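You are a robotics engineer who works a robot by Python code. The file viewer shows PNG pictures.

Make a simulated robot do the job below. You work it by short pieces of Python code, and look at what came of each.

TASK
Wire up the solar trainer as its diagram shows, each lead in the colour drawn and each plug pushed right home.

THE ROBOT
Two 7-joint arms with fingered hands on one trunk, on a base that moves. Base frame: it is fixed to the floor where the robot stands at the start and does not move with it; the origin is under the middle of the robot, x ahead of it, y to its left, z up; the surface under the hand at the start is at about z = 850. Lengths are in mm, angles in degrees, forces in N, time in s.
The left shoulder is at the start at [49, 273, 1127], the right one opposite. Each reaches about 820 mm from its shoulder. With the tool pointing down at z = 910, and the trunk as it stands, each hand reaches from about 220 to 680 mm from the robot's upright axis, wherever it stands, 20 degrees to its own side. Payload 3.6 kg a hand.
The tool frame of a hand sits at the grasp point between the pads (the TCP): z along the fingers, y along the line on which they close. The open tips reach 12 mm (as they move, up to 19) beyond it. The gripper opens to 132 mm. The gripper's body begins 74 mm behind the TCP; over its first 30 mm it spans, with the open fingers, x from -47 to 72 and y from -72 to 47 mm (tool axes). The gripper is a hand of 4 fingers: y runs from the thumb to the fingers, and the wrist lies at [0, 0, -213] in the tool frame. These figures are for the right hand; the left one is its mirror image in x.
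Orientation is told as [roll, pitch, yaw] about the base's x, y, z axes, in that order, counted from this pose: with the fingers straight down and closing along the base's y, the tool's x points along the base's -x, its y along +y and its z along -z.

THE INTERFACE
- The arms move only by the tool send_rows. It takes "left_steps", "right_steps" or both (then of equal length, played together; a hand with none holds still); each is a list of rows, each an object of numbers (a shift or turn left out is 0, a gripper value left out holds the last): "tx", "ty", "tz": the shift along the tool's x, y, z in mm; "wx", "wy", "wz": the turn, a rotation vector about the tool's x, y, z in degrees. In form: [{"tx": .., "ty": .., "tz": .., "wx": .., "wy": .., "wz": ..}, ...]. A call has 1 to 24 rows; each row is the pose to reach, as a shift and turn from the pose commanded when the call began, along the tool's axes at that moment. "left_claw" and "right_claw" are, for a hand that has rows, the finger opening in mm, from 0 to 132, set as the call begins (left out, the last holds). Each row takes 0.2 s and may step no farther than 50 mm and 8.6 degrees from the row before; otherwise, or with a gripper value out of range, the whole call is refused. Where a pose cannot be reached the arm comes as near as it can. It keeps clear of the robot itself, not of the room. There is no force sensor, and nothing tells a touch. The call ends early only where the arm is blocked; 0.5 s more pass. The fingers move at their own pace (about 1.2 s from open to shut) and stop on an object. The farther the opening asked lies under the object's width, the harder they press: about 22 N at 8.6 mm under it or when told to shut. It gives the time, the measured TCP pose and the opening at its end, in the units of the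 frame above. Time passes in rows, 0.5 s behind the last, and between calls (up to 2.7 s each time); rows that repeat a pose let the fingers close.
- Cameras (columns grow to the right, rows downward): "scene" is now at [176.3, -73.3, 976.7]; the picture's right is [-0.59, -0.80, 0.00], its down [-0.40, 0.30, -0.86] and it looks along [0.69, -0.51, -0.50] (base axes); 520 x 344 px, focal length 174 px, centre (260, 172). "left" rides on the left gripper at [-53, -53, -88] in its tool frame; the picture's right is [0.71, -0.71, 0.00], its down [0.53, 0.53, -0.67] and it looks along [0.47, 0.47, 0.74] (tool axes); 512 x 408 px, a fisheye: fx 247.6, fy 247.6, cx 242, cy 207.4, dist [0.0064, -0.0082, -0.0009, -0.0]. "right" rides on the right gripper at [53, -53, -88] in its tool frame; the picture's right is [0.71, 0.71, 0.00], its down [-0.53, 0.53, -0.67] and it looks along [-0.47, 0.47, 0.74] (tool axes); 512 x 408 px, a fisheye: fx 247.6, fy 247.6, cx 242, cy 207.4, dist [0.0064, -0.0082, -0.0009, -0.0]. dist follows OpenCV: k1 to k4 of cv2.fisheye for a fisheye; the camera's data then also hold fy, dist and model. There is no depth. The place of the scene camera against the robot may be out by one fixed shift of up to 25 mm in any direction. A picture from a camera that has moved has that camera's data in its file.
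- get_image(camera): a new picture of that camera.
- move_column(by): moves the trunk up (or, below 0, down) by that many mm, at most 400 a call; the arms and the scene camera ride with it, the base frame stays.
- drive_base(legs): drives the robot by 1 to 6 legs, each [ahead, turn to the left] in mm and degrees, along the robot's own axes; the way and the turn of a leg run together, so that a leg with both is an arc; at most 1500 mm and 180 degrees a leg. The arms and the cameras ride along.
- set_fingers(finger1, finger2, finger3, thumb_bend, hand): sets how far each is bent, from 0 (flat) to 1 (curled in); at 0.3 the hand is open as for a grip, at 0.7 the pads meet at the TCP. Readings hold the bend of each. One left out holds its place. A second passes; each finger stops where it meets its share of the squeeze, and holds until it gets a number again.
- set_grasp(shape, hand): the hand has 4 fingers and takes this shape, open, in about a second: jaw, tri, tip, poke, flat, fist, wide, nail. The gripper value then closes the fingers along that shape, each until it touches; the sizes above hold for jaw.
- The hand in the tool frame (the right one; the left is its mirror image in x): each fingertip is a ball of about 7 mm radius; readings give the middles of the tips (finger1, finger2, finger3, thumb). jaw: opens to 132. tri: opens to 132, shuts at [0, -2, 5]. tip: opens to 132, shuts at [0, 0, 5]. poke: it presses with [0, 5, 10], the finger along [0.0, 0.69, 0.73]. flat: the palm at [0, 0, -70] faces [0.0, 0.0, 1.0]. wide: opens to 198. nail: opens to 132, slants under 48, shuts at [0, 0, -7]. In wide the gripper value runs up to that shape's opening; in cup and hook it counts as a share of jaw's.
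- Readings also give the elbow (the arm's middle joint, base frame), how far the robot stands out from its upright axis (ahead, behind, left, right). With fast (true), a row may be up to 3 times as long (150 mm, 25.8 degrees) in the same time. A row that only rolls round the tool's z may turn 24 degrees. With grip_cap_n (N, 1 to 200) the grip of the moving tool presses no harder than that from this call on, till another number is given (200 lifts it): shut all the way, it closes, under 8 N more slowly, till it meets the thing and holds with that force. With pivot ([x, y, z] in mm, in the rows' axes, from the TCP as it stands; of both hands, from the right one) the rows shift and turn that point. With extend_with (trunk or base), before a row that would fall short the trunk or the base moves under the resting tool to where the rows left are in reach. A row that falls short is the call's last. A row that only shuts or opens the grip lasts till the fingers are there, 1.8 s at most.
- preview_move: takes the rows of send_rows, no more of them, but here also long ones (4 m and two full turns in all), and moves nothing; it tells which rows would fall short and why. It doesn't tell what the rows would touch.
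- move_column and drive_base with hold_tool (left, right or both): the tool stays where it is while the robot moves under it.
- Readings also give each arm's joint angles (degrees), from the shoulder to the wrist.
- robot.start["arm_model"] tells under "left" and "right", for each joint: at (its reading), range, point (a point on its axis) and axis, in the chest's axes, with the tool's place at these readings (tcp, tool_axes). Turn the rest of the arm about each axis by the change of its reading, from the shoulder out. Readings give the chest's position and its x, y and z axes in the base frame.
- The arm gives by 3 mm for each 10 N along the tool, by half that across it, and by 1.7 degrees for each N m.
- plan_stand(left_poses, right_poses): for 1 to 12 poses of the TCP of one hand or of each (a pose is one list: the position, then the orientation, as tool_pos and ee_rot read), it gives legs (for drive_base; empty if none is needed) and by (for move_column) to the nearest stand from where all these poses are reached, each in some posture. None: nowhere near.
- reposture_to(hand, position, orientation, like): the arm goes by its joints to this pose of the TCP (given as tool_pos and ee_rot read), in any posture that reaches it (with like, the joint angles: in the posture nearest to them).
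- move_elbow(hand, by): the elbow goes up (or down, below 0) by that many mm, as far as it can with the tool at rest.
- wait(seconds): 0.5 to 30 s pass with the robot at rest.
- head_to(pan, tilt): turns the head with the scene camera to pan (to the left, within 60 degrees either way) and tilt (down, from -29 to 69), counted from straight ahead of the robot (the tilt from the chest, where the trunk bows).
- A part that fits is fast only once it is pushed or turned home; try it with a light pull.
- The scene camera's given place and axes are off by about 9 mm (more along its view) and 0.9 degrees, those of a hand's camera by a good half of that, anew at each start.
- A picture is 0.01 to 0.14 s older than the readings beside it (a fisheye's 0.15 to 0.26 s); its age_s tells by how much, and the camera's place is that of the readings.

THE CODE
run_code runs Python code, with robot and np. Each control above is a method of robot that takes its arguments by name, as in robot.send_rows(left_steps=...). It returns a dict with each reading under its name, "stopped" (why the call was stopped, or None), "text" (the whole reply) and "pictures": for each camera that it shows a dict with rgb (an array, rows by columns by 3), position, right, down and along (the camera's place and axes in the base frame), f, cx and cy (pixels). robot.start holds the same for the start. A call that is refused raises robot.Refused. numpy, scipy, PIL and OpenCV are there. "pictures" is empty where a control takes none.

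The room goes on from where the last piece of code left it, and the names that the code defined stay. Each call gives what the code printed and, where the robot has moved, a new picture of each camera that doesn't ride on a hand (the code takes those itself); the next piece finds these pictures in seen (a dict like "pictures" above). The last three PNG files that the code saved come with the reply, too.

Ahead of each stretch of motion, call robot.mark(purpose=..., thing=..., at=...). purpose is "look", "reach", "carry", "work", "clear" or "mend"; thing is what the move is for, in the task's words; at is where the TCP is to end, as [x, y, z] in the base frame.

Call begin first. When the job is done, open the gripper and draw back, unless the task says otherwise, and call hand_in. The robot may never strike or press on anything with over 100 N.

Request:
begin()

```text
The code runs in /workdir/runs/start0.
clock: 0.0
left_tool_pos: [418.2, -7.4, 1178.0]
left_ee_rot: [0.0, 0.0, 0.0]
left_opening: 131.9
left_shape: jaw
left_bend: [0.3, 0.3, 0.3, 0.3]
left_fingertips: [[-73.4, 0.1, 4.8], [0.0, 72.2, 4.3], [73.3, 0.2, 5.2], [0.1, -73.0, 4.8]]
left_joint angles: [122.5, 26.2, -67.6, 66.2, -63.6, 108.2, -16.9]
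left_elbow: [314.1, 242.8, 1287.0]
right_tool_pos: [290.8, -422.9, 1181.3]
right_ee_rot: [0.0, 0.0, 0.0]
right_opening: 131.9
right_shape: jaw
right_bend: [0.3, 0.3, 0.3, 0.3]
right_fingertips: [[72.1, -0.6, 5.1], [0.2, 72.2, 5.5], [-72.0, 0.3, 5.6], [1.0, -73.2, 5.3]]
right_joint angles: [16.2, 125.7, 18.0, 103.7, -45.7, 107.6, 117.6]
right_elbow: [42.5, -530.1, 1287.4]
trunk travel left (down, up): [-375.0, 301.0]
robot x, y, heading: [-3.8, 0.2, 0.2]
stands out: [500.0, 261.0, 339.0, 607.0]
chest position: [11.5, 0.9, 1097.0]
chest axes: [[0.9987, 0.0, -0.05], [0.0, 1.0, 0.0001], [0.05, -0.0001, 0.9987]]
head pan, tilt: [-36.5, 30.1]
at 0 s; pictures: scene
```

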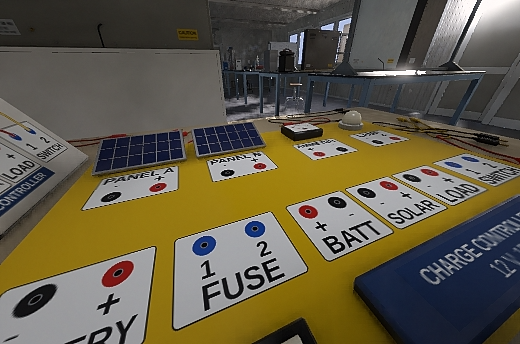

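```python
from PIL import Image
import cv2, json
print({k:(v if k not in('pictures','arm_model') else '...') for k,v in robot.start.items()})
print(robot.start['arm_model'])
def save(p,name,s=2):
    im=Image.fromarray(p['rgb'])
    im=im.resize((im.width*s,im.height*s),Image.LANCZOS); im.save(name)
P={}
for c in ['scene','left','right']:
    r=robot.get_image(camera=c)
    p=r['pictures'][c]; P[c]=p
    print({k:v for k,v in p.items() if k!='rgb'})
    save(p,c+'.png')
```

```text
{'stopped': None, 'text': 'clock: 0.0\nleft_tool_pos: [418.2, -7.4, 1178.0]\nleft_ee_rot: [0.0, 0.0, 0.0]\nleft_opening: 131.9\nleft_shape: jaw\nleft_bend: [0.3, 0.3, 0.3, 0.3]\nleft_fingertips: [[-73.4, 0.1, 4.8], [0.0, 72.2, 4.3], [73.3, 0.2, 5.2], [0.1, -73.0, 4.8]]\nleft_joint angles: [122.5, 26.2, -67.6, 66.2, -63.6, 108.2, -16.9]\nleft_elbow: [314.1, 242.8, 1287.0]\nright_tool_pos: [290.8, -422.9, 1181.3]\nright_ee_rot: [0.0, 0.0, 0.0]\nright_opening: 131.9\nright_shape: jaw\nright_bend: [0.3, 0.3, 0.3, 0.3]\nright_fingertips: [[72.1, -0.6, 5.1], [0.2, 72.2, 5.5], [-72.0, 0.3, 5.6], [1.0, -73.2, 5.3]]\nright_joint angles: [16.2, 125.7, 18.0, 103.7, -45.7, 107.6, 117.6]\nright_elbow: [42.5, -530.1, 1287.4]\ntrunk travel left (down, up): [-375.0, 301.0]\nrobot x, y, heading: [-3.8, 0.2, 0.2]\nstands out: [500.0, 261.0, 339.0, 607.0]\nchest position: [11.5, 0.9, 1097.0]\nchest axes: [[0.9987, 0.0, -0.05], [0.0, 1.0, 0.0001], [0.05, -0.0001, 0.9987]]\nhead pan, tilt: [-36.5, 30.1]', 'clock': 0.0, 'left_tool_pos': [418.2, -7.4, 1178.0], 'left_ee_rot': [0.0, 0.0, 0.0], 'left_opening': 131.9, 'left_shape': 'jaw', 'left_bend': [0.3, 0.3, 0.3, 0.3], 'left_fingertips': [[-73.4, 0.1, 4.8], [0.0, 72.2, 4.3], [73.3, 0.2, 5.2], [0.1, -73.0, 4.8]], 'left_joint angles': [122.5, 26.2, -67.6, 66.2, -63.6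, 108.2, -16.9], 'left_elbow': [314.1, 242.8, 1287.0], 'right_tool_pos': [290.8, -422.9, 1181.3], 'right_ee_rot': [0.0, 0.0, 0.0], 'right_opening': 131.9, 'right_shape': 'jaw', 'right_bend': [0.3, 0.3, 0.3, 0.3], 'right_fingertips': [[72.1, -0.6, 5.1], [0.2, 72.2, 5.5], [-72.0, 0.3, 5.6], [1.0, -73.2, 5.3]], 'right_joint angles': [16.2, 125.7, 18.0, 103.7, -45.7, 107.6, 117.6], 'right_elbow': [42.5, -530.1, 1287.4], 'trunk travel left (down, up)': [-375.0, 301.0], 'robot x, y, heading': [-3.8, 0.2, 0.2], 'stands out': [500.0, 261.0, 339.0, 607.0], 'chest position': [11.5, 0.9, 1097.0], 'chest axes': [[0.9987, 0.0, -0.05], [0.0, 1.0, 0.0001], [0.05, -0.0001, 0.9987]], 'head pan, tilt': [-36.5, 30.1], 'pictures': '...', 'arm_model': '...'}
{'left': {'at': [122.53, 26.24, -67.65, 66.2, -63.64, 108.16, -16.9], 'range': [[-66.0, 170.0], [-23.0, 147.0], [-147.0, 147.0], [2.0, 144.0], [-164.0, 164.0], [-115.0, 115.0], [-172.0, 172.0]], 'point': [[19.1, 214.6, 1.5], [36.1, 273.5, 31.0], [114.0, 272.9, 82.9], [293.3, 242.6, 207.2], [340.5, 170.3, 250.7], [391.6, -7.7, 314.4], [394.4, -7.7, 259.5]], 'axis': [[0.0002, -0.9554, -0.2955], [-0.5383, -0.2491, 0.8051], [-0.8322, 0.0066, -0.5544], [0.5484, -0.1379, -0.8248], [-0.2609, 0.9089, -0.3254], [0.9554, 0.2914, 0.0481], [-0.0503, 0.0003, 0.9987]], 'slides': [False, False, False, False, False, False, False], 'tcp': [402.3, -7.8, 101.8], 'tool_axes': [[-0.9987, -0.0007, -0.0503], [-0.0007, 1.0, -0.0004], [0.0503, -0.0003, -0.9987]]}, 'right': {'at': [16.22, 125.69, 18.03, 103.74, -45.67, 107.63, 117.63], 'range': [[-66.0, 170.0], [-23.0, 147.0], [-147.0, 147.0], [2.0, 144.0], [-164.0, 164.0], [-115.0, 115.0], [-172.0, 172.0]], 'point': [[19.1, -214.5, 1.5], [24.8, -282.3, 2.3], [16.4, -358.7, 55.7], [21.2, -529.4, 194.9], [100.8, -510.0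, 246.3], [262.9, -423.4, 313.8], [265.7, -423.4, 258.9]], 'axis': [[-0.0002, -0.9553, 0.2956], [-0.96, -0.0825, -0.2675], [-0.089, -0.8159, 0.5713], [-0.5495, 0.5186, 0.655], [0.8281, 0.4421, 0.3447], [-0.4633, 0.8859, -0.0232], [0.05, 0.0, -0.9987]], 'slides': [False, False, False, False, False, False, False], 'tcp': [273.6, -423.4, 101.2], 'tool_axes': [[-0.9987, -0.0001, -0.05], [-0.0001, 1.0, 0.0], [0.05, 0.0, -0.9987]]}}
{'position': array([176.3, -73.3, 976.7]), 'right': array([-5.949e-01, -8.038e-01,  4.000e-04]), 'down': array([-0.4038,  0.2985, -0.8648]), 'along': array([ 0.695 , -0.5147, -0.5021]), 'f': 174.3, 'cx': 260.0, 'cy': 172.0, 'age_s': 0.043}
{'position': array([ 471.9,  -62. , 1266.2]), 'right': array([-7.072e-01, -7.070e-01,  2.000e-04]), 'down': array([-0.526 ,  0.5264,  0.668 ]), 'along': array([-0.4724,  0.4723, -0.7441]), 'f': 247.6, 'cx': 242.0, 'cy': 207.4, 'fy': 247.6, 'dist': array([ 0.0064, -0.0082, -0.0009, -0.    ]), 'model': 'fisheye', 'age_s': 0.214}
{'position': array([ 237.3, -477.6, 1272. ]), 'right': array([-7.074e-01,  7.068e-01, -2.000e-04]), 'down': array([0.5257, 0.5264, 0.6683]), 'along': array([ 0.4725,  0.4726, -0.7439]), 'f': 247.6, 'cx': 242.0, 'cy': 207.4, 'fy': 247.6, 'dist': array([ 0.0064, -0.0082, -0.0009, -0.    ]), 'model': 'fisheye', 'age_s': 0.23}
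at 0 s; pictures: scene.png, left.png, right.png
```

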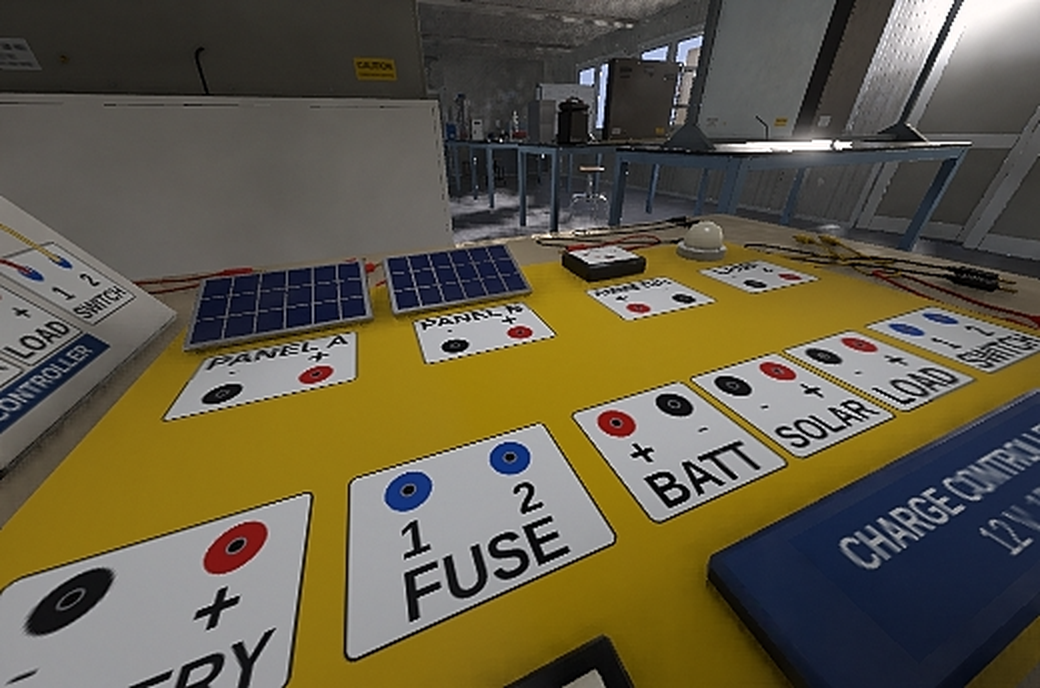

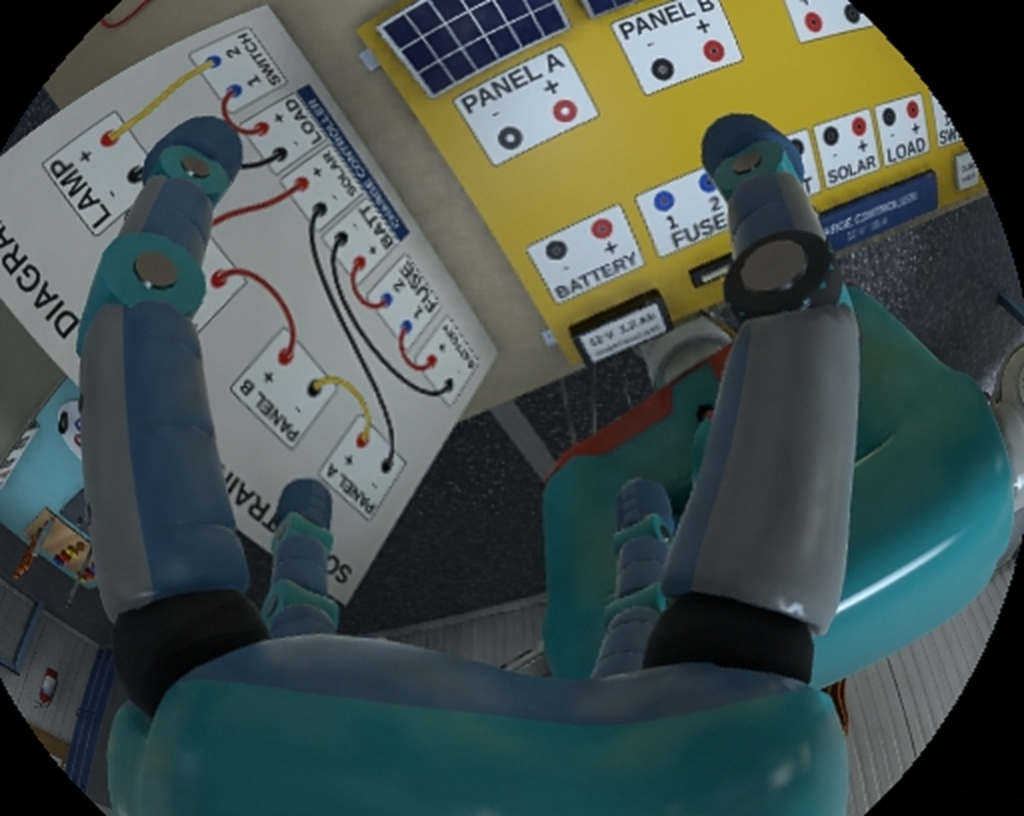

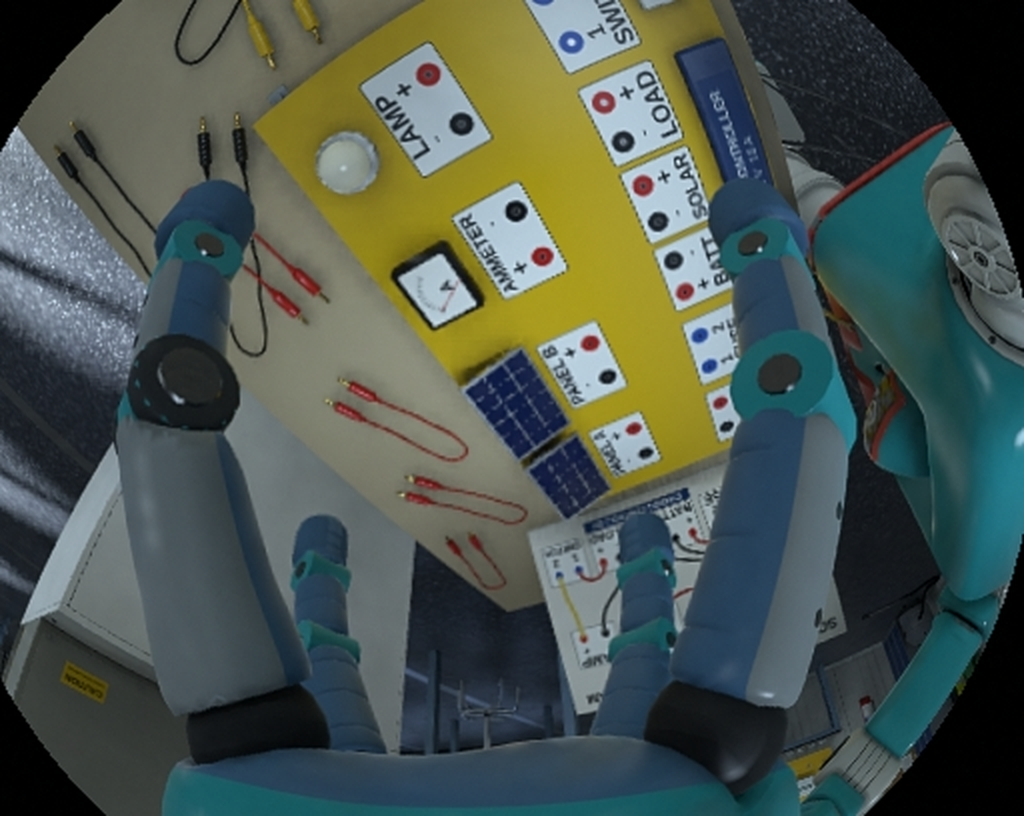

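```python
def proj(p,X):
    X=np.asarray(X,float); d=X-p['position']
    x=d@p['right']; y=d@p['down']; z=d@p['along']
    if p.get('model')=='fisheye':
        r=np.hypot(x,y); th=np.arctan2(r,z); k=p['dist']
        td=th*(1+k[0]*th**2+k[1]*th**4+k[2]*th**6+k[3]*th**8)
        s=td/np.maximum(r,1e-9)
        u=p['cx']+p['f']*x*s; v=p['cy']+p['fy']*y*s
        bad=th>1.5
    else:
        u=p['cx']+p['f']*x/z; v=p['cy']+p['f']*y/z; bad=z<=1
    u=np.where(bad,-1e4,u); v=np.where(bad,-1e4,v)
    return np.stack([u,v],-1)
def ray(p,u,v):
    if p.get('model')=='fisheye':
        x=(u-p['cx'])/p['f']; y=(v-p['cy'])/p['fy']; td=np.hypot(x,y); th=td; k=p['dist']
        for i in range(20):
            th=td/(1+k[0]*th**2+k[1]*th**4+k[2]*th**6+k[3]*th**8)
        s=np.sin(th)/max(td,1e-9)
        d=x*s*p['right']+y*s*p['down']+np.cos(th)*p['along']
    else:
        d=(u-p['cx'])/p['f']*p['right']+(v-p['cy'])/p['f']*p['down']+p['along']
    return d/np.linalg.norm(d)
def hit(p,u,v,z):
    d=ray(p,u,v); return p['position']+d*(z-p['position'][2])/d[2]
def tri(obs):
    A=np.zeros((3,3)); b=np.zeros(3)
    for p,u,v in obs:
        d=ray(p,u,v); M=np.eye(3)-np.outer(d,d); A+=M; b+=M@p['position']
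    X=np.linalg.solve(A,b)
    return X,[np.round(proj(p,X)-[u,v],1) for p,u,v in obs]
def ortho(p,z,x0,x1,y0,y1,s=1.0,name=None,grid=50):
    # picture: up=+x, left=+y
    H=int((x1-x0)*s); W=int((y1-y0)*s)
    yy,xx=np.meshgrid(y1-(np.arange(W))/s, x1-(np.arange(H))/s)
    X=np.stack([xx,yy,np.full_like(xx,z)],-1)
    uv=proj(p,X).astype(np.float32)
    im=cv2.remap(p['rgb'],uv[...,0],uv[...,1],cv2.INTER_CUBIC)
    if grid:
        for x in np.arange(np.ceil(x0/grid)*grid,x1,grid):
            r=int((x1-x)*s); cv2.line(im,(0,r),(8,r),(0,255,255),1); cv2.putText(im,str(int(x)),(10,r+4),0,0.4,(0,255,255),1)
            for y in np.arange(np.ceil(y0/grid)*grid,y1,grid):
                c=int((y1-y)*s); cv2.drawMarker(im,(c,r),(0,255,255),0,5,1)
        for y in np.arange(np.ceil(y0/grid)*grid,y1,grid):
            c=int((y1-y)*s); cv2.putText(im,str(int(y)),(c-15,12),0,0.4,(0,255,255),1)
    if name: Image.fromarray(im).save(name)
    return im
print(tri([(P['left'],565/2,111/2),(P['right'],634/2,428/2),(P['scene'],316/2,375/2)]))
print(tri([(P['left'],713/2,50/2),(P['right'],590/2,343/2),(P['scene'],520/2,332/2)]))
print(tri([(P['left'],859/2,126/2),(P['right'],643/2,185/2),(P['scene'],776/2,371/2)]))
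ortho(P['right'],860,100,800,-800,300,1.1,'a.png');
ortho(P['left'],860,100,800,-800,300,1.1,'b.png');
```

```text
(array([391.08353534, -74.45670308, 854.82423479]), [array([1.2, 0.9]), array([-1.2, -0.6]), array([-2.8, -0.4])])
(array([ 357.19624076, -207.12907684,  855.88063847]), [array([0.4, 0.9]), array([-0.8,  0.3]), array([-0.1,  0.2])])
(array([ 220.24128692, -303.82729077,  855.89479904]), [array([-0.1, -0.1]), array([-1.4,  1.7]), array([4.2, 1.4])])
at 0 s; pictures: a.png, b.png
```

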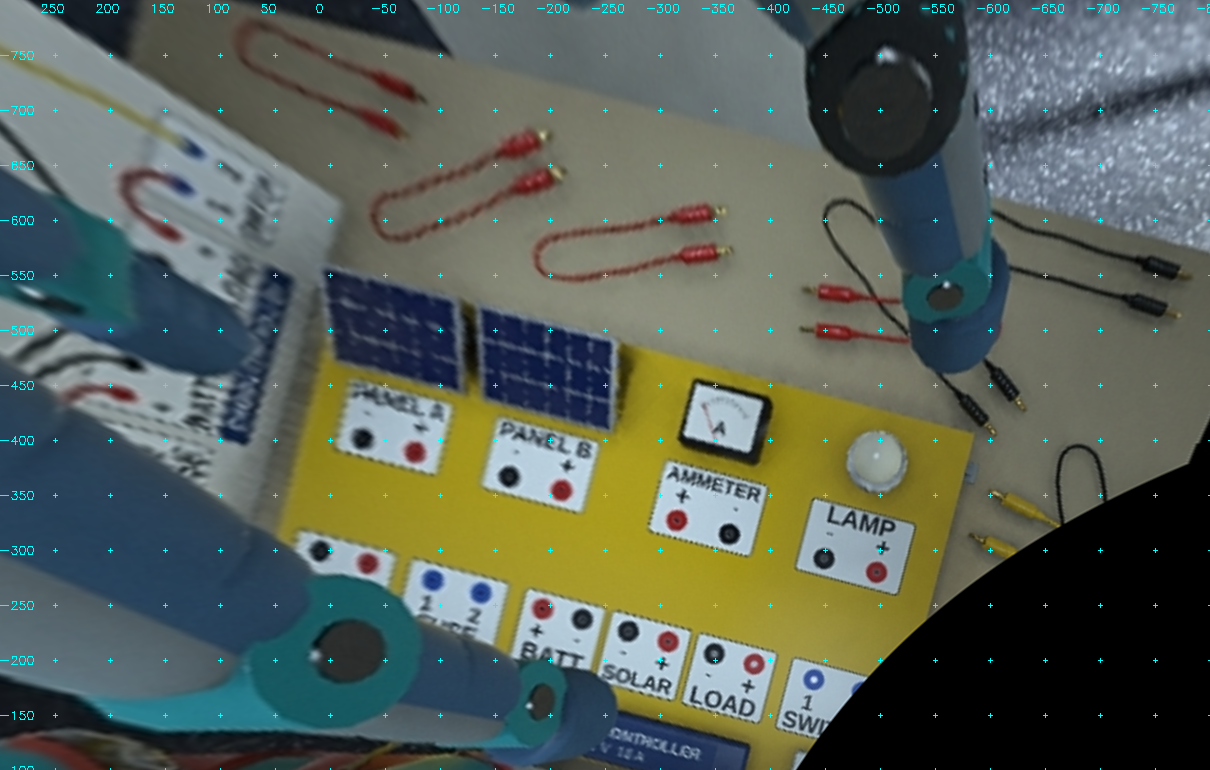

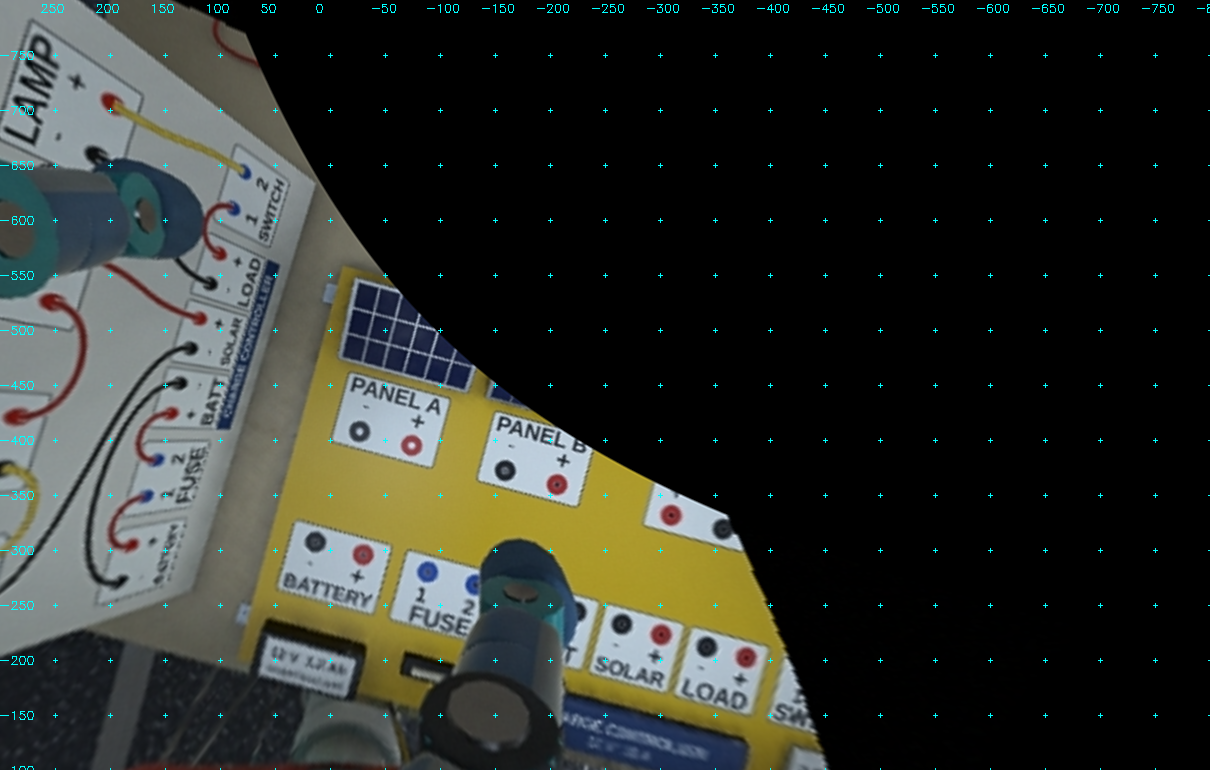

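```python
robot.mark(purpose="look",thing="wiring diagram",at=[418,-7,1178])
r=robot.head_to(pan=38,tilt=12)
print(r['text'])
p=robot.get_image(camera='scene')['pictures']['scene']; P['diag']=p
print({k:v for k,v in p.items() if k!='rgb'})
save(p,'a.png',3)
```

```text
clock: 1.9
left_tool_pos: [418.2, -7.4, 1177.5]
left_ee_rot: [0.0, 0.1, 0.0]
left_opening: 131.9
left_shape: jaw
left_bend: [0.3, 0.3, 0.3, 0.3]
left_fingertips: [[-73.4, 0.1, 4.8], [0.0, 72.2, 4.3], [73.3, 0.2, 5.2], [0.1, -73.0, 4.8]]
left_joint angles: [122.5, 26.2, -67.7, 66.2, -63.6, 108.1, -16.9]
left_elbow: [312.3, 243.4, 1291.4]
right_tool_pos: [290.7, -422.6, 1180.9]
right_ee_rot: [0.0, 0.1, 0.0]
right_opening: 131.9
right_shape: jaw
right_bend: [0.3, 0.3, 0.3, 0.3]
right_fingertips: [[72.1, -0.6, 5.1], [0.2, 72.2, 5.5], [-72.0, 0.3, 5.6], [1.0, -73.2, 5.3]]
right_joint angles: [16.2, 125.7, 18.0, 103.8, -45.6, 107.6, 117.7]
right_elbow: [42.5, -530.1, 1287.4]
trunk travel left (down, up): [-375.0, 301.0]
robot x, y, heading: [-3.8, 0.2, 0.2]
stands out: [500.0, 261.0, 339.0, 607.0]
chest position: [11.5, 0.9, 1097.0]
chest axes: [[0.9987, 0.0, -0.05], [0.0, 1.0, 0.0001], [0.05, -0.0001, 0.9987]]
head pan, tilt: [38.1, 12.0]
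{'position': array([ 179.8,   80.2, 1017.2]), 'right': array([ 6.168e-01, -7.871e-01, -5.000e-04]), 'down': array([-0.1639, -0.1278, -0.9782]), 'along': array([ 0.7699,  0.6034, -0.2078]), 'f': 174.3, 'cx': 260.0, 'cy': 172.0, 'age_s': 0.045}
at 2 s; pictures: scene, a.png
```

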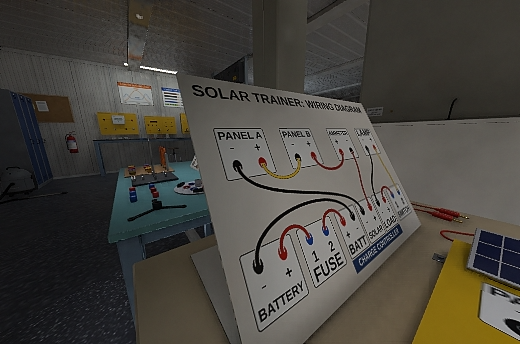

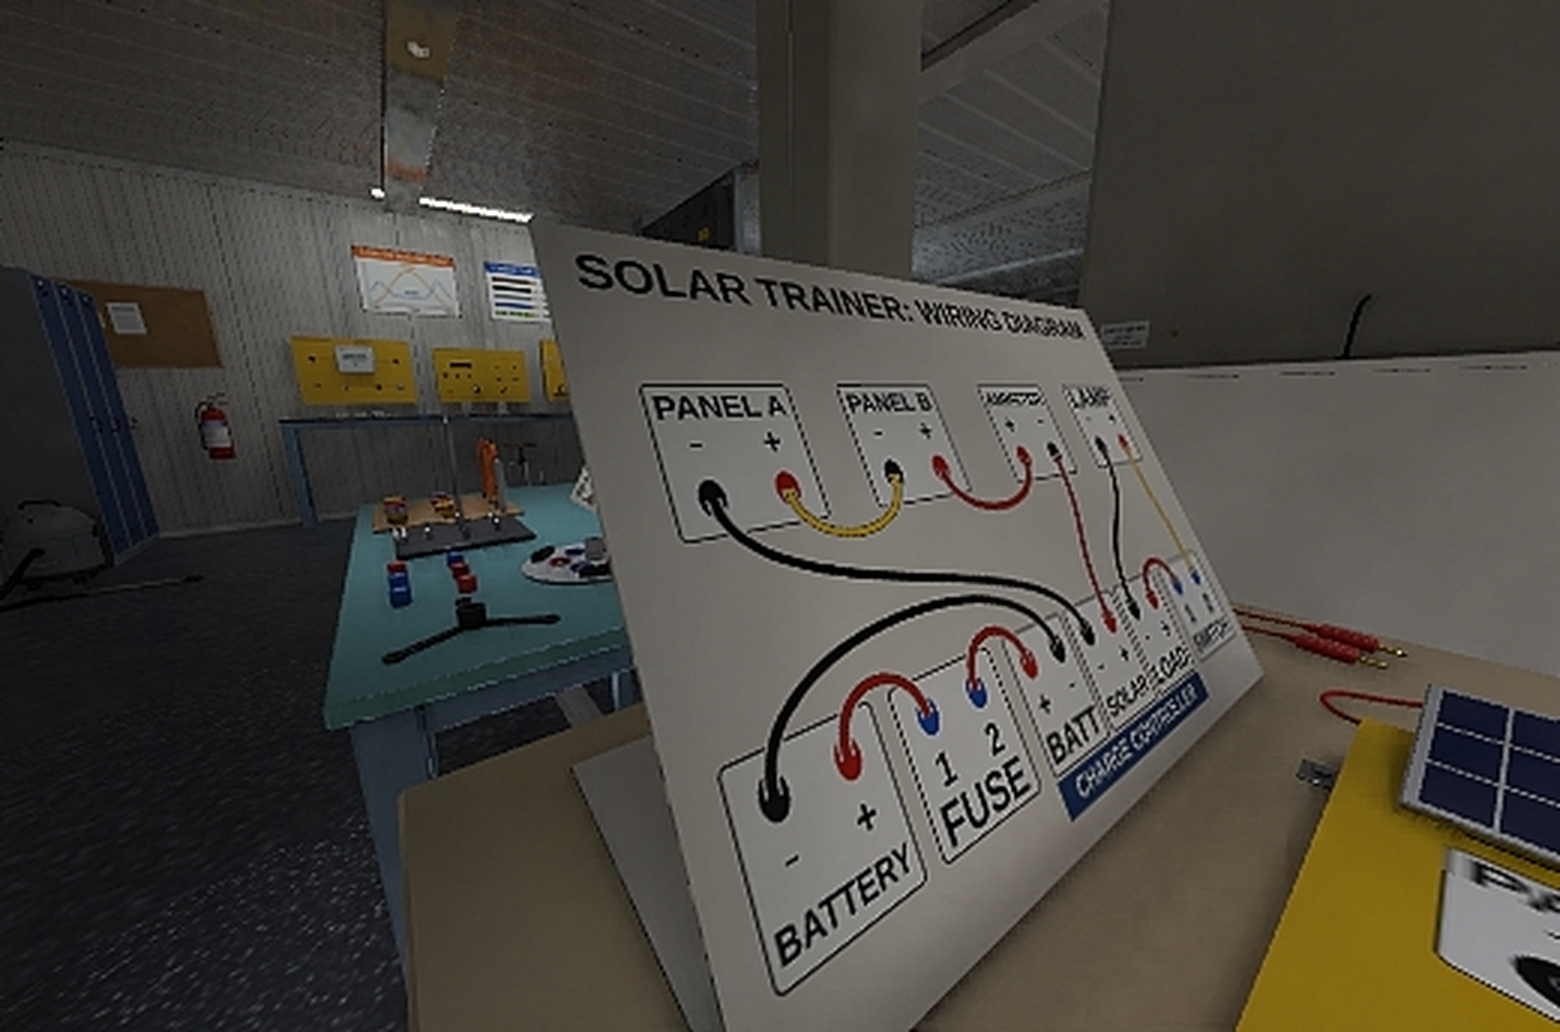

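```python
robot.mark(purpose="look",thing="solar trainer and leads",at=[291,-423,1430])
r=robot.head_to(pan=-50,tilt=48)
r=robot.move_column(by=250)
print(r['text'])
for c in ['scene','left','right']:
    p=robot.get_image(camera=c)['pictures'][c]; P[c+'2']=p
    print({k:v for k,v in p.items() if k!='rgb'})
    save(p,c+'.png',3 if c=='scene' else 2)
```

```text
clock: 7.5
left_tool_pos: [420.5, -7.4, 1425.3]
left_ee_rot: [0.0, 0.1, 0.0]
left_opening: 131.9
left_shape: jaw
left_bend: [0.3, 0.3, 0.3, 0.3]
left_fingertips: [[-73.4, 0.1, 4.8], [0.0, 72.2, 4.3], [73.3, 0.2, 5.2], [0.1, -73.0, 4.8]]
left_joint angles: [117.6, 23.6, -63.5, 63.2, -68.0, 110.8, -18.2]
left_elbow: [311.7, 236.6, 1527.8]
right_tool_pos: [290.4, -423.3, 1433.7]
right_ee_rot: [0.0, 0.1, 0.0]
right_opening: 131.9
right_shape: jaw
right_bend: [0.3, 0.3, 0.3, 0.3]
right_fingertips: [[72.1, -0.6, 5.1], [0.2, 72.2, 5.5], [-72.0, 0.3, 5.6], [1.0, -73.2, 5.3]]
right_joint angles: [14.4, 140.4, 3.7, 102.3, -36.8, 96.2, 104.9]
right_elbow: [11.2, -479.2, 1591.8]
trunk travel left (down, up): [-625.0, 51.0]
robot x, y, heading: [-3.8, 0.2, 0.2]
stands out: [500.0, 261.0, 341.0, 553.0]
chest position: [-0.0, 0.3, 1347.0]
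chest axes: [[1.0, 0.0, -0.0014], [0.0, 1.0, 0.0002], [0.0014, -0.0002, 1.0]]
head pan, tilt: [-50.1, 48.1]
{'position': array([ 142.6,  -79.9, 1193.8]), 'right': array([-7.671e-01, -6.416e-01,  4.000e-04]), 'down': array([-0.4779,  0.5709, -0.6676]), 'along': array([ 0.4281, -0.5123, -0.7445]), 'f': 174.3, 'cx': 260.0, 'cy': 172.0, 'age_s': 0.027}
{'position': array([ 471.2,  -60.6, 1514.9]), 'right': array([-7.066e-01, -7.076e-01,  3.000e-04]), 'down': array([-0.526 ,  0.5256,  0.6686]), 'along': array([-0.4733,  0.4724, -0.7436]), 'f': 247.6, 'cx': 242.0, 'cy': 207.4, 'fy': 247.6, 'dist': array([ 0.0064, -0.0082, -0.0009, -0.    ]), 'model': 'fisheye', 'age_s': 0.231}
{'position': array([ 237. , -476.4, 1520.7]), 'right': array([-0.708 ,  0.7062,  0.0025]), 'down': array([0.5269, 0.5259, 0.6677]), 'along': array([ 0.4702,  0.4741, -0.7445]), 'f': 247.6, 'cx': 242.0, 'cy': 207.4, 'fy': 247.6, 'dist': array([ 0.0064, -0.0082, -0.0009, -0.    ]), 'model': 'fisheye', 'age_s': 0.247}
at 7 s; pictures: scene, scene.png, left.png, right.png
```

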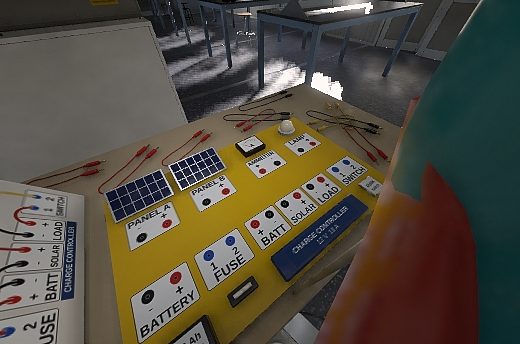

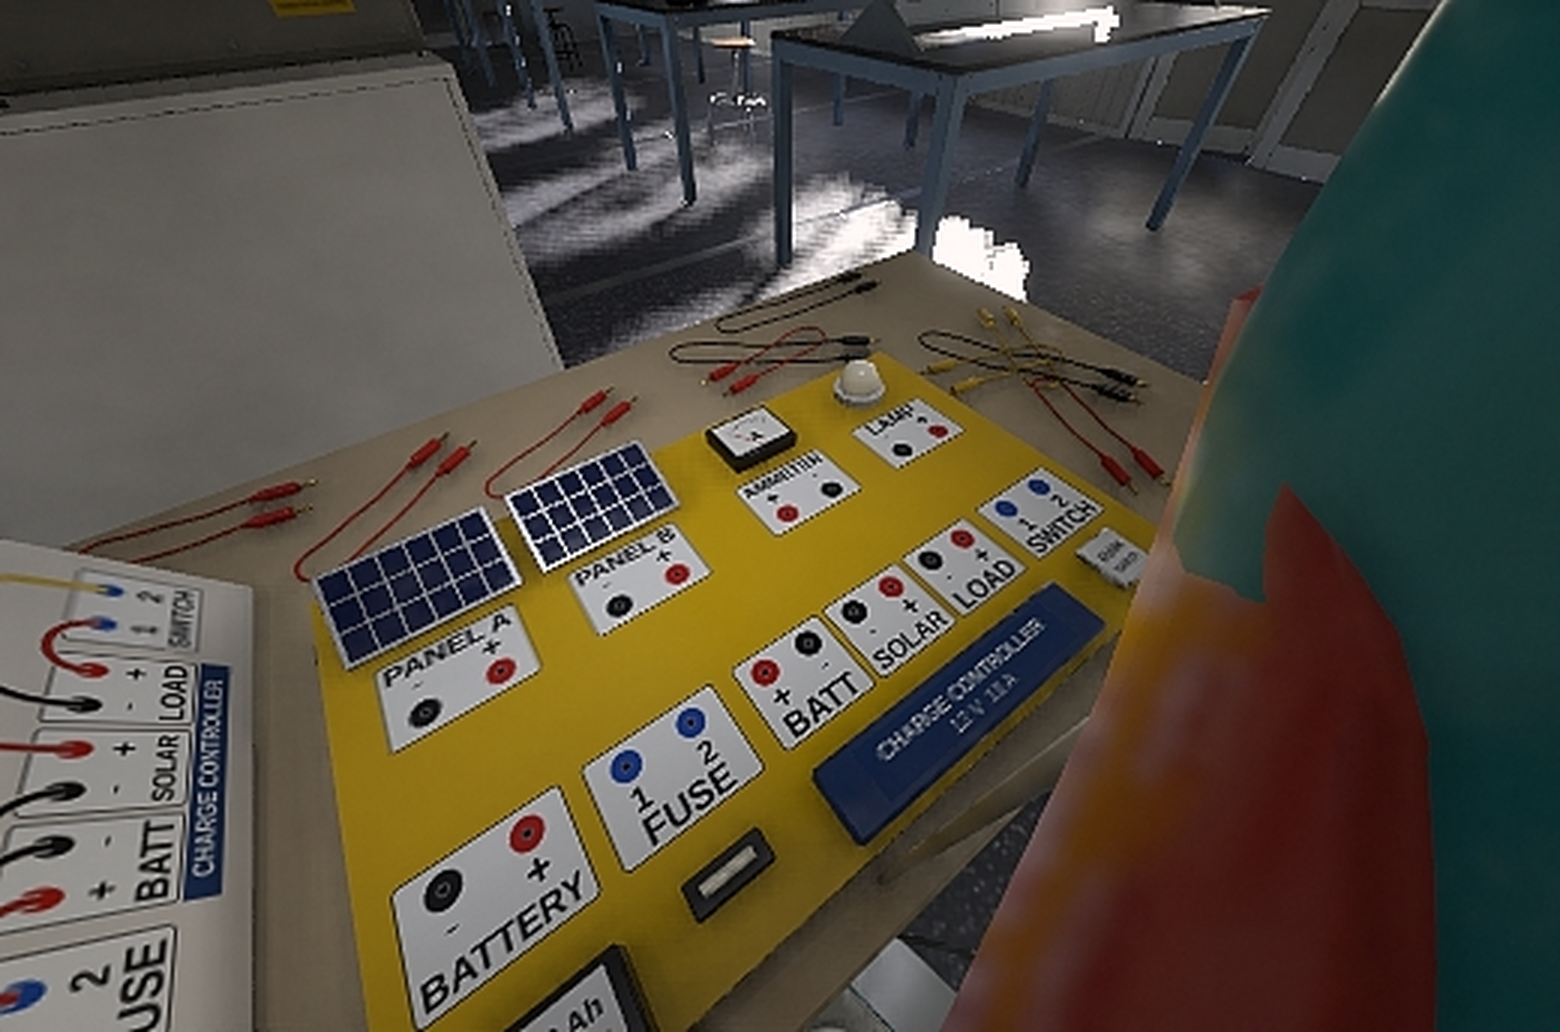

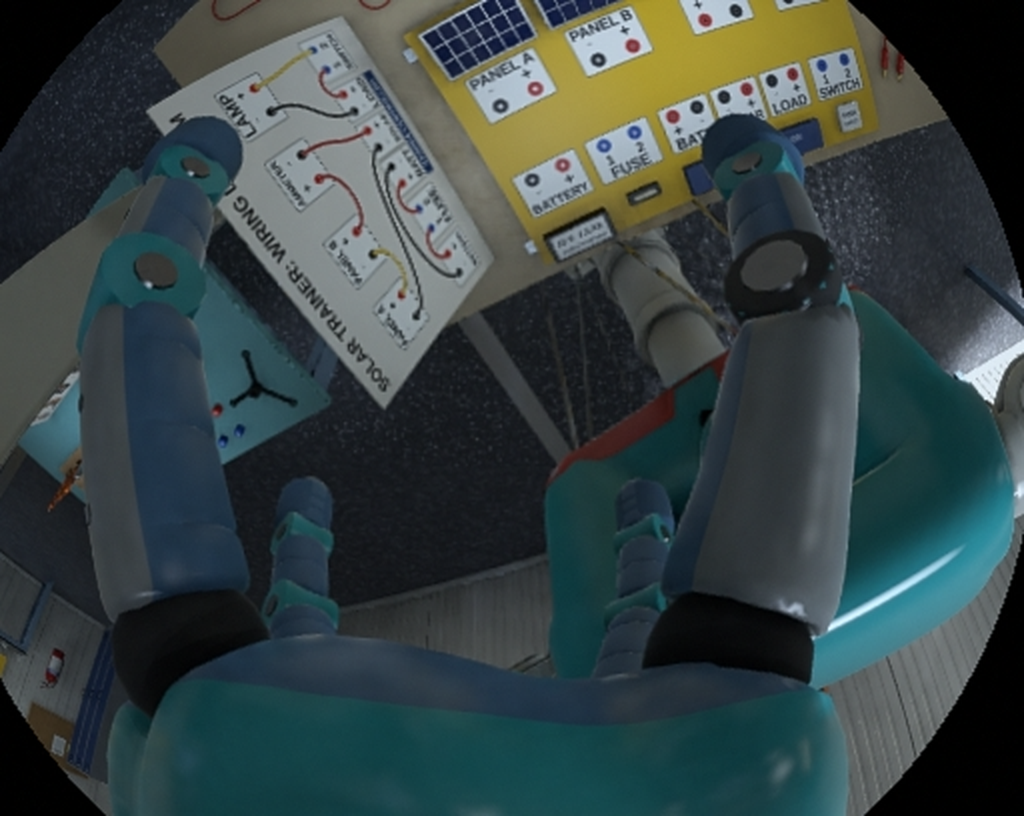

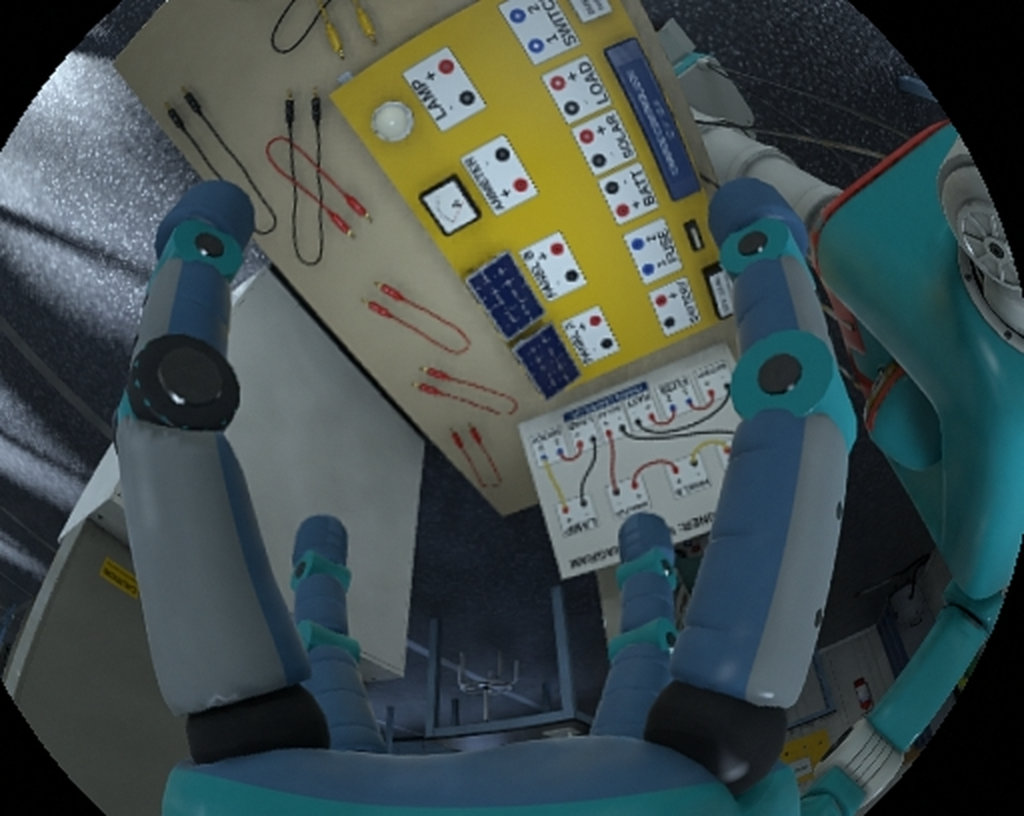

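```python
ortho(P['scene2'],850,-50,850,-950,250,1.2,'a.png');
ortho(P['right2'],850,-50,850,-950,250,1.2,'b.png');
ortho(P['left2'],850,-50,850,-950,250,1.2,'c.png');
```

```text
at 7 s; pictures: a.png, b.png, c.png
```

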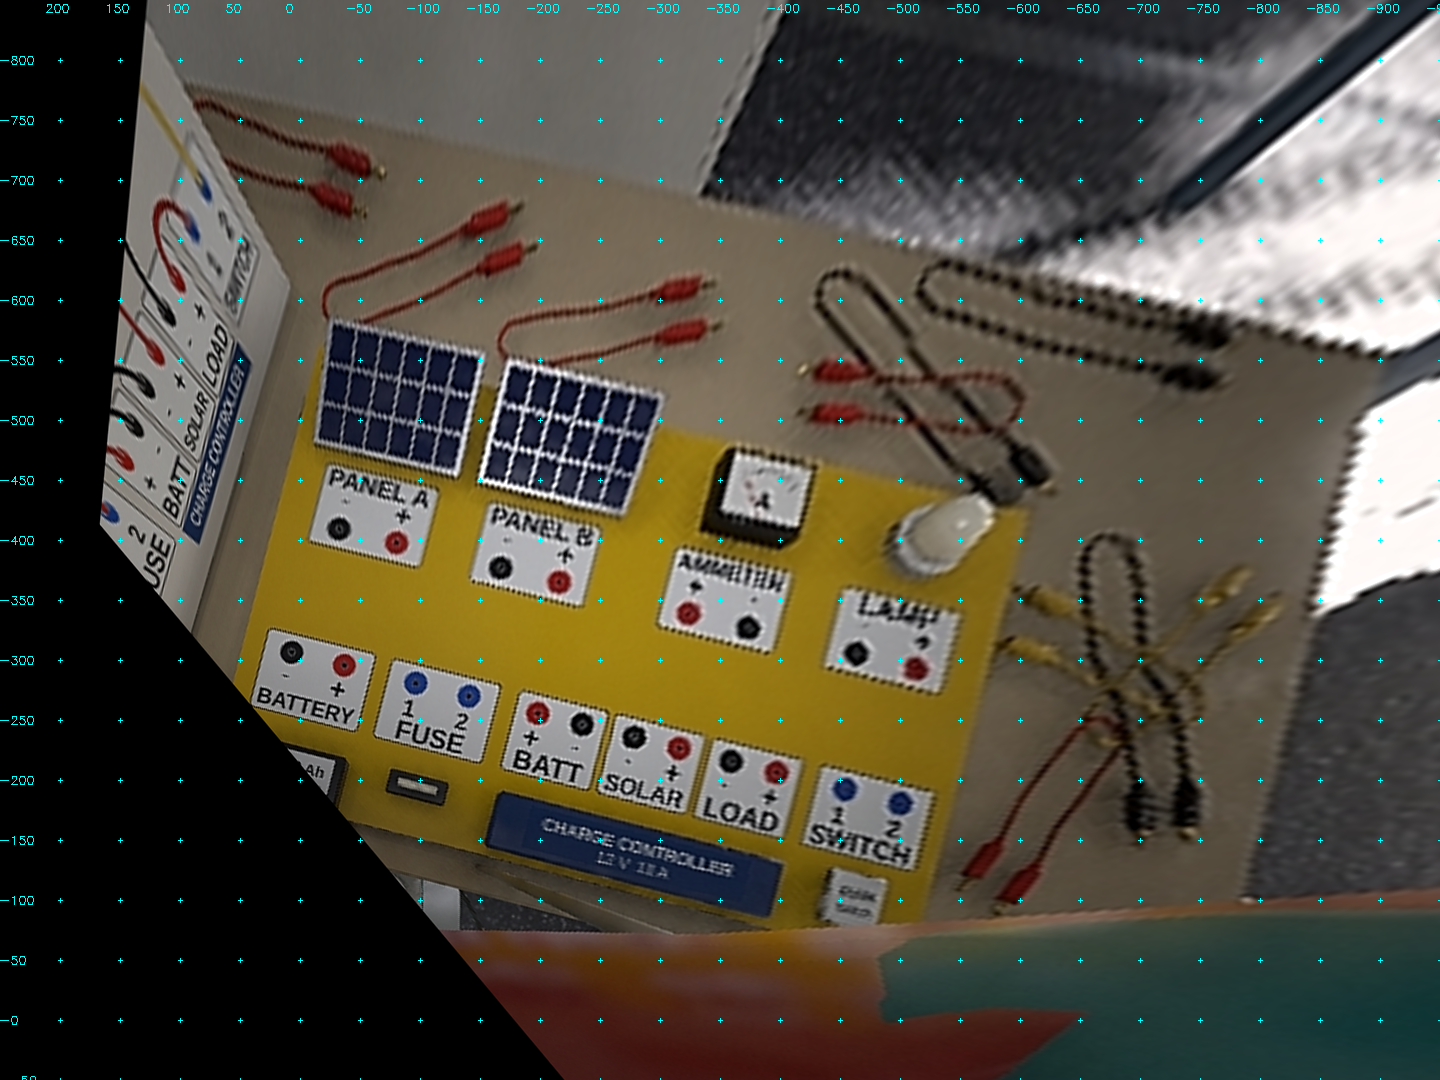

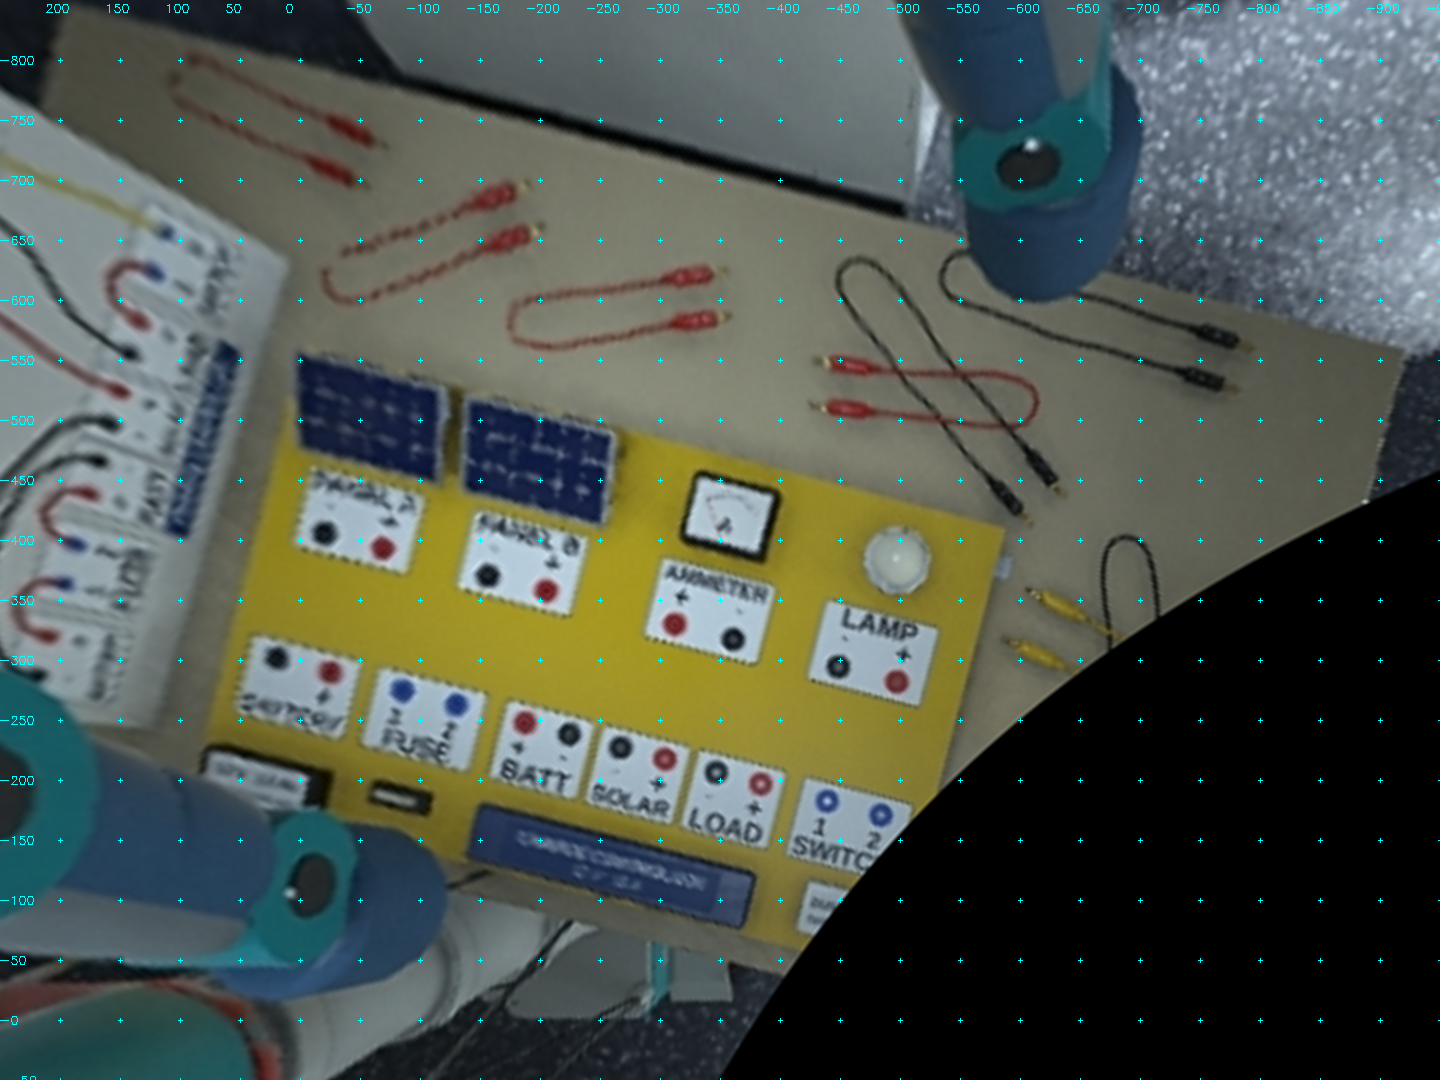

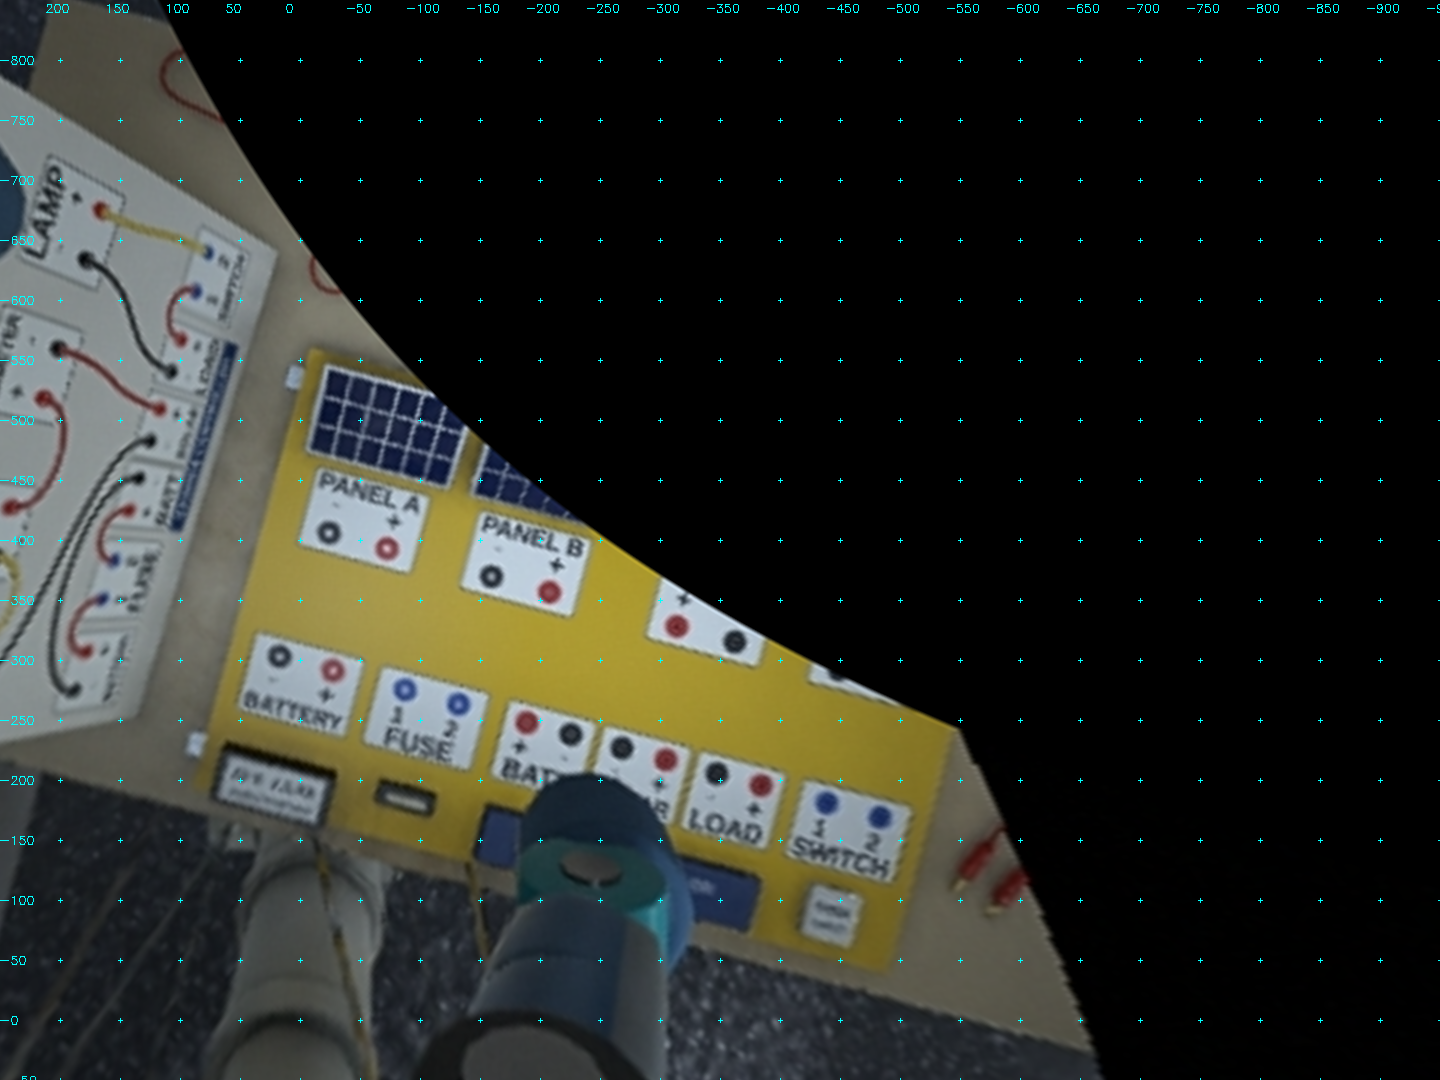

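```python
import time
from scipy.spatial.transform import Rotation as Rot
R0=np.diag([-1.,1,-1])
def e2R(e): return Rot.from_euler('xyz',e,degrees=True).as_matrix()@R0
def R2e(R): return Rot.from_matrix(R@R0.T).as_euler('xyz',degrees=True)
def toolcam(p,pos,R):
    q=dict(p); q['position']=R.T@(p['position']-pos)
    for k in('right','down','along'): q[k]=R.T@p[k]
    return q
q=toolcam(P['right'],np.array(robot.start['right_tool_pos']),e2R(robot.start['right_ee_rot']))
print(q['position'],q['right'],q['down'],q['along'])
def hitplane(p,u,v,ax,val):
    d=ray(p,u,v); return p['position']+d*(val-p['position'][ax])/d[ax]
for nm,u,v,val in [('base',715,730,-9),('k1',780,372,-10),('k2',750,243,-8),('tip',755,215,0)]:
    print(nm,hitplane(q,u/2,v/2,1,val).round(1))
for nm,u,v,val in [('base',255,725,9),('k1',190,380,10),('k2',208,244,8),('tip',205,215,0)]:
    print(nm,hitplane(q,u/2,v/2,0,val).round(1))
for nm,u,v,val in [('k1',668,640,9),('k2',667,568,8),('tip',645,535,0)]:
    print(nm,hitplane(q,u/2,v/2,0,val).round(1))
for t in robot.start['right_fingertips']: print(proj(q,t)*2)
print([m for m in dir(robot) if not m.startswith('_')])
```

```text
[ 53.5 -54.7 -90.7] [7.074e-01 7.068e-01 2.000e-04] [-0.5257  0.5264 -0.6683] [-0.4725  0.4726  0.7439]
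base [ 36.9  -9.  -83.7]
k1 [ 56.6 -10.  -50.6]
k2 [ 65.5  -8.  -23.2]
tip [72.7  0.  -5.1]
base [  9.  -38.4 -83.4]
k1 [ 10.  -56.9 -52.5]
k2 [  8.  -67.4 -26.8]
tip [  0.  -74.5  -8.7]
k1 [  9.   49.2 -50.7]
k2 [  8.   61.4 -26. ]
tip [ 0.  70.3 -6.6]
[730.00173334 197.94526357]
[640.98527549 506.95327445]
[333.22077331 507.19830313]
[242.4545722 192.0177952]
['Refused', 'start']
at 7 s; pictures: none, as the robot has not moved
```

```python
robot.mark(purpose="reach",thing="lead plug (shape the pinch)",at=[290,-423,1434])
r=robot.set_fingers(finger2=0.55,thumb_bend=0.55,finger3=1.0,hand='right')
print(r['stopped'],r['right_bend'],r['right_fingertips'],r['right_opening'],r['right_shape'])
p=robot.get_image(camera='right')['pictures']['right']; save(p,'a.png')
```

```text
None [0.3, 0.54, 0.74, 0.55] [[72.1, -0.6, 5.1], [-0.1, 32.0, 5.5], [-1.6, 0.8, -2.2], [-0.1, -32.6, 4.7]] 63.7 fingers
at 9 s; pictures: scene, a.png
```

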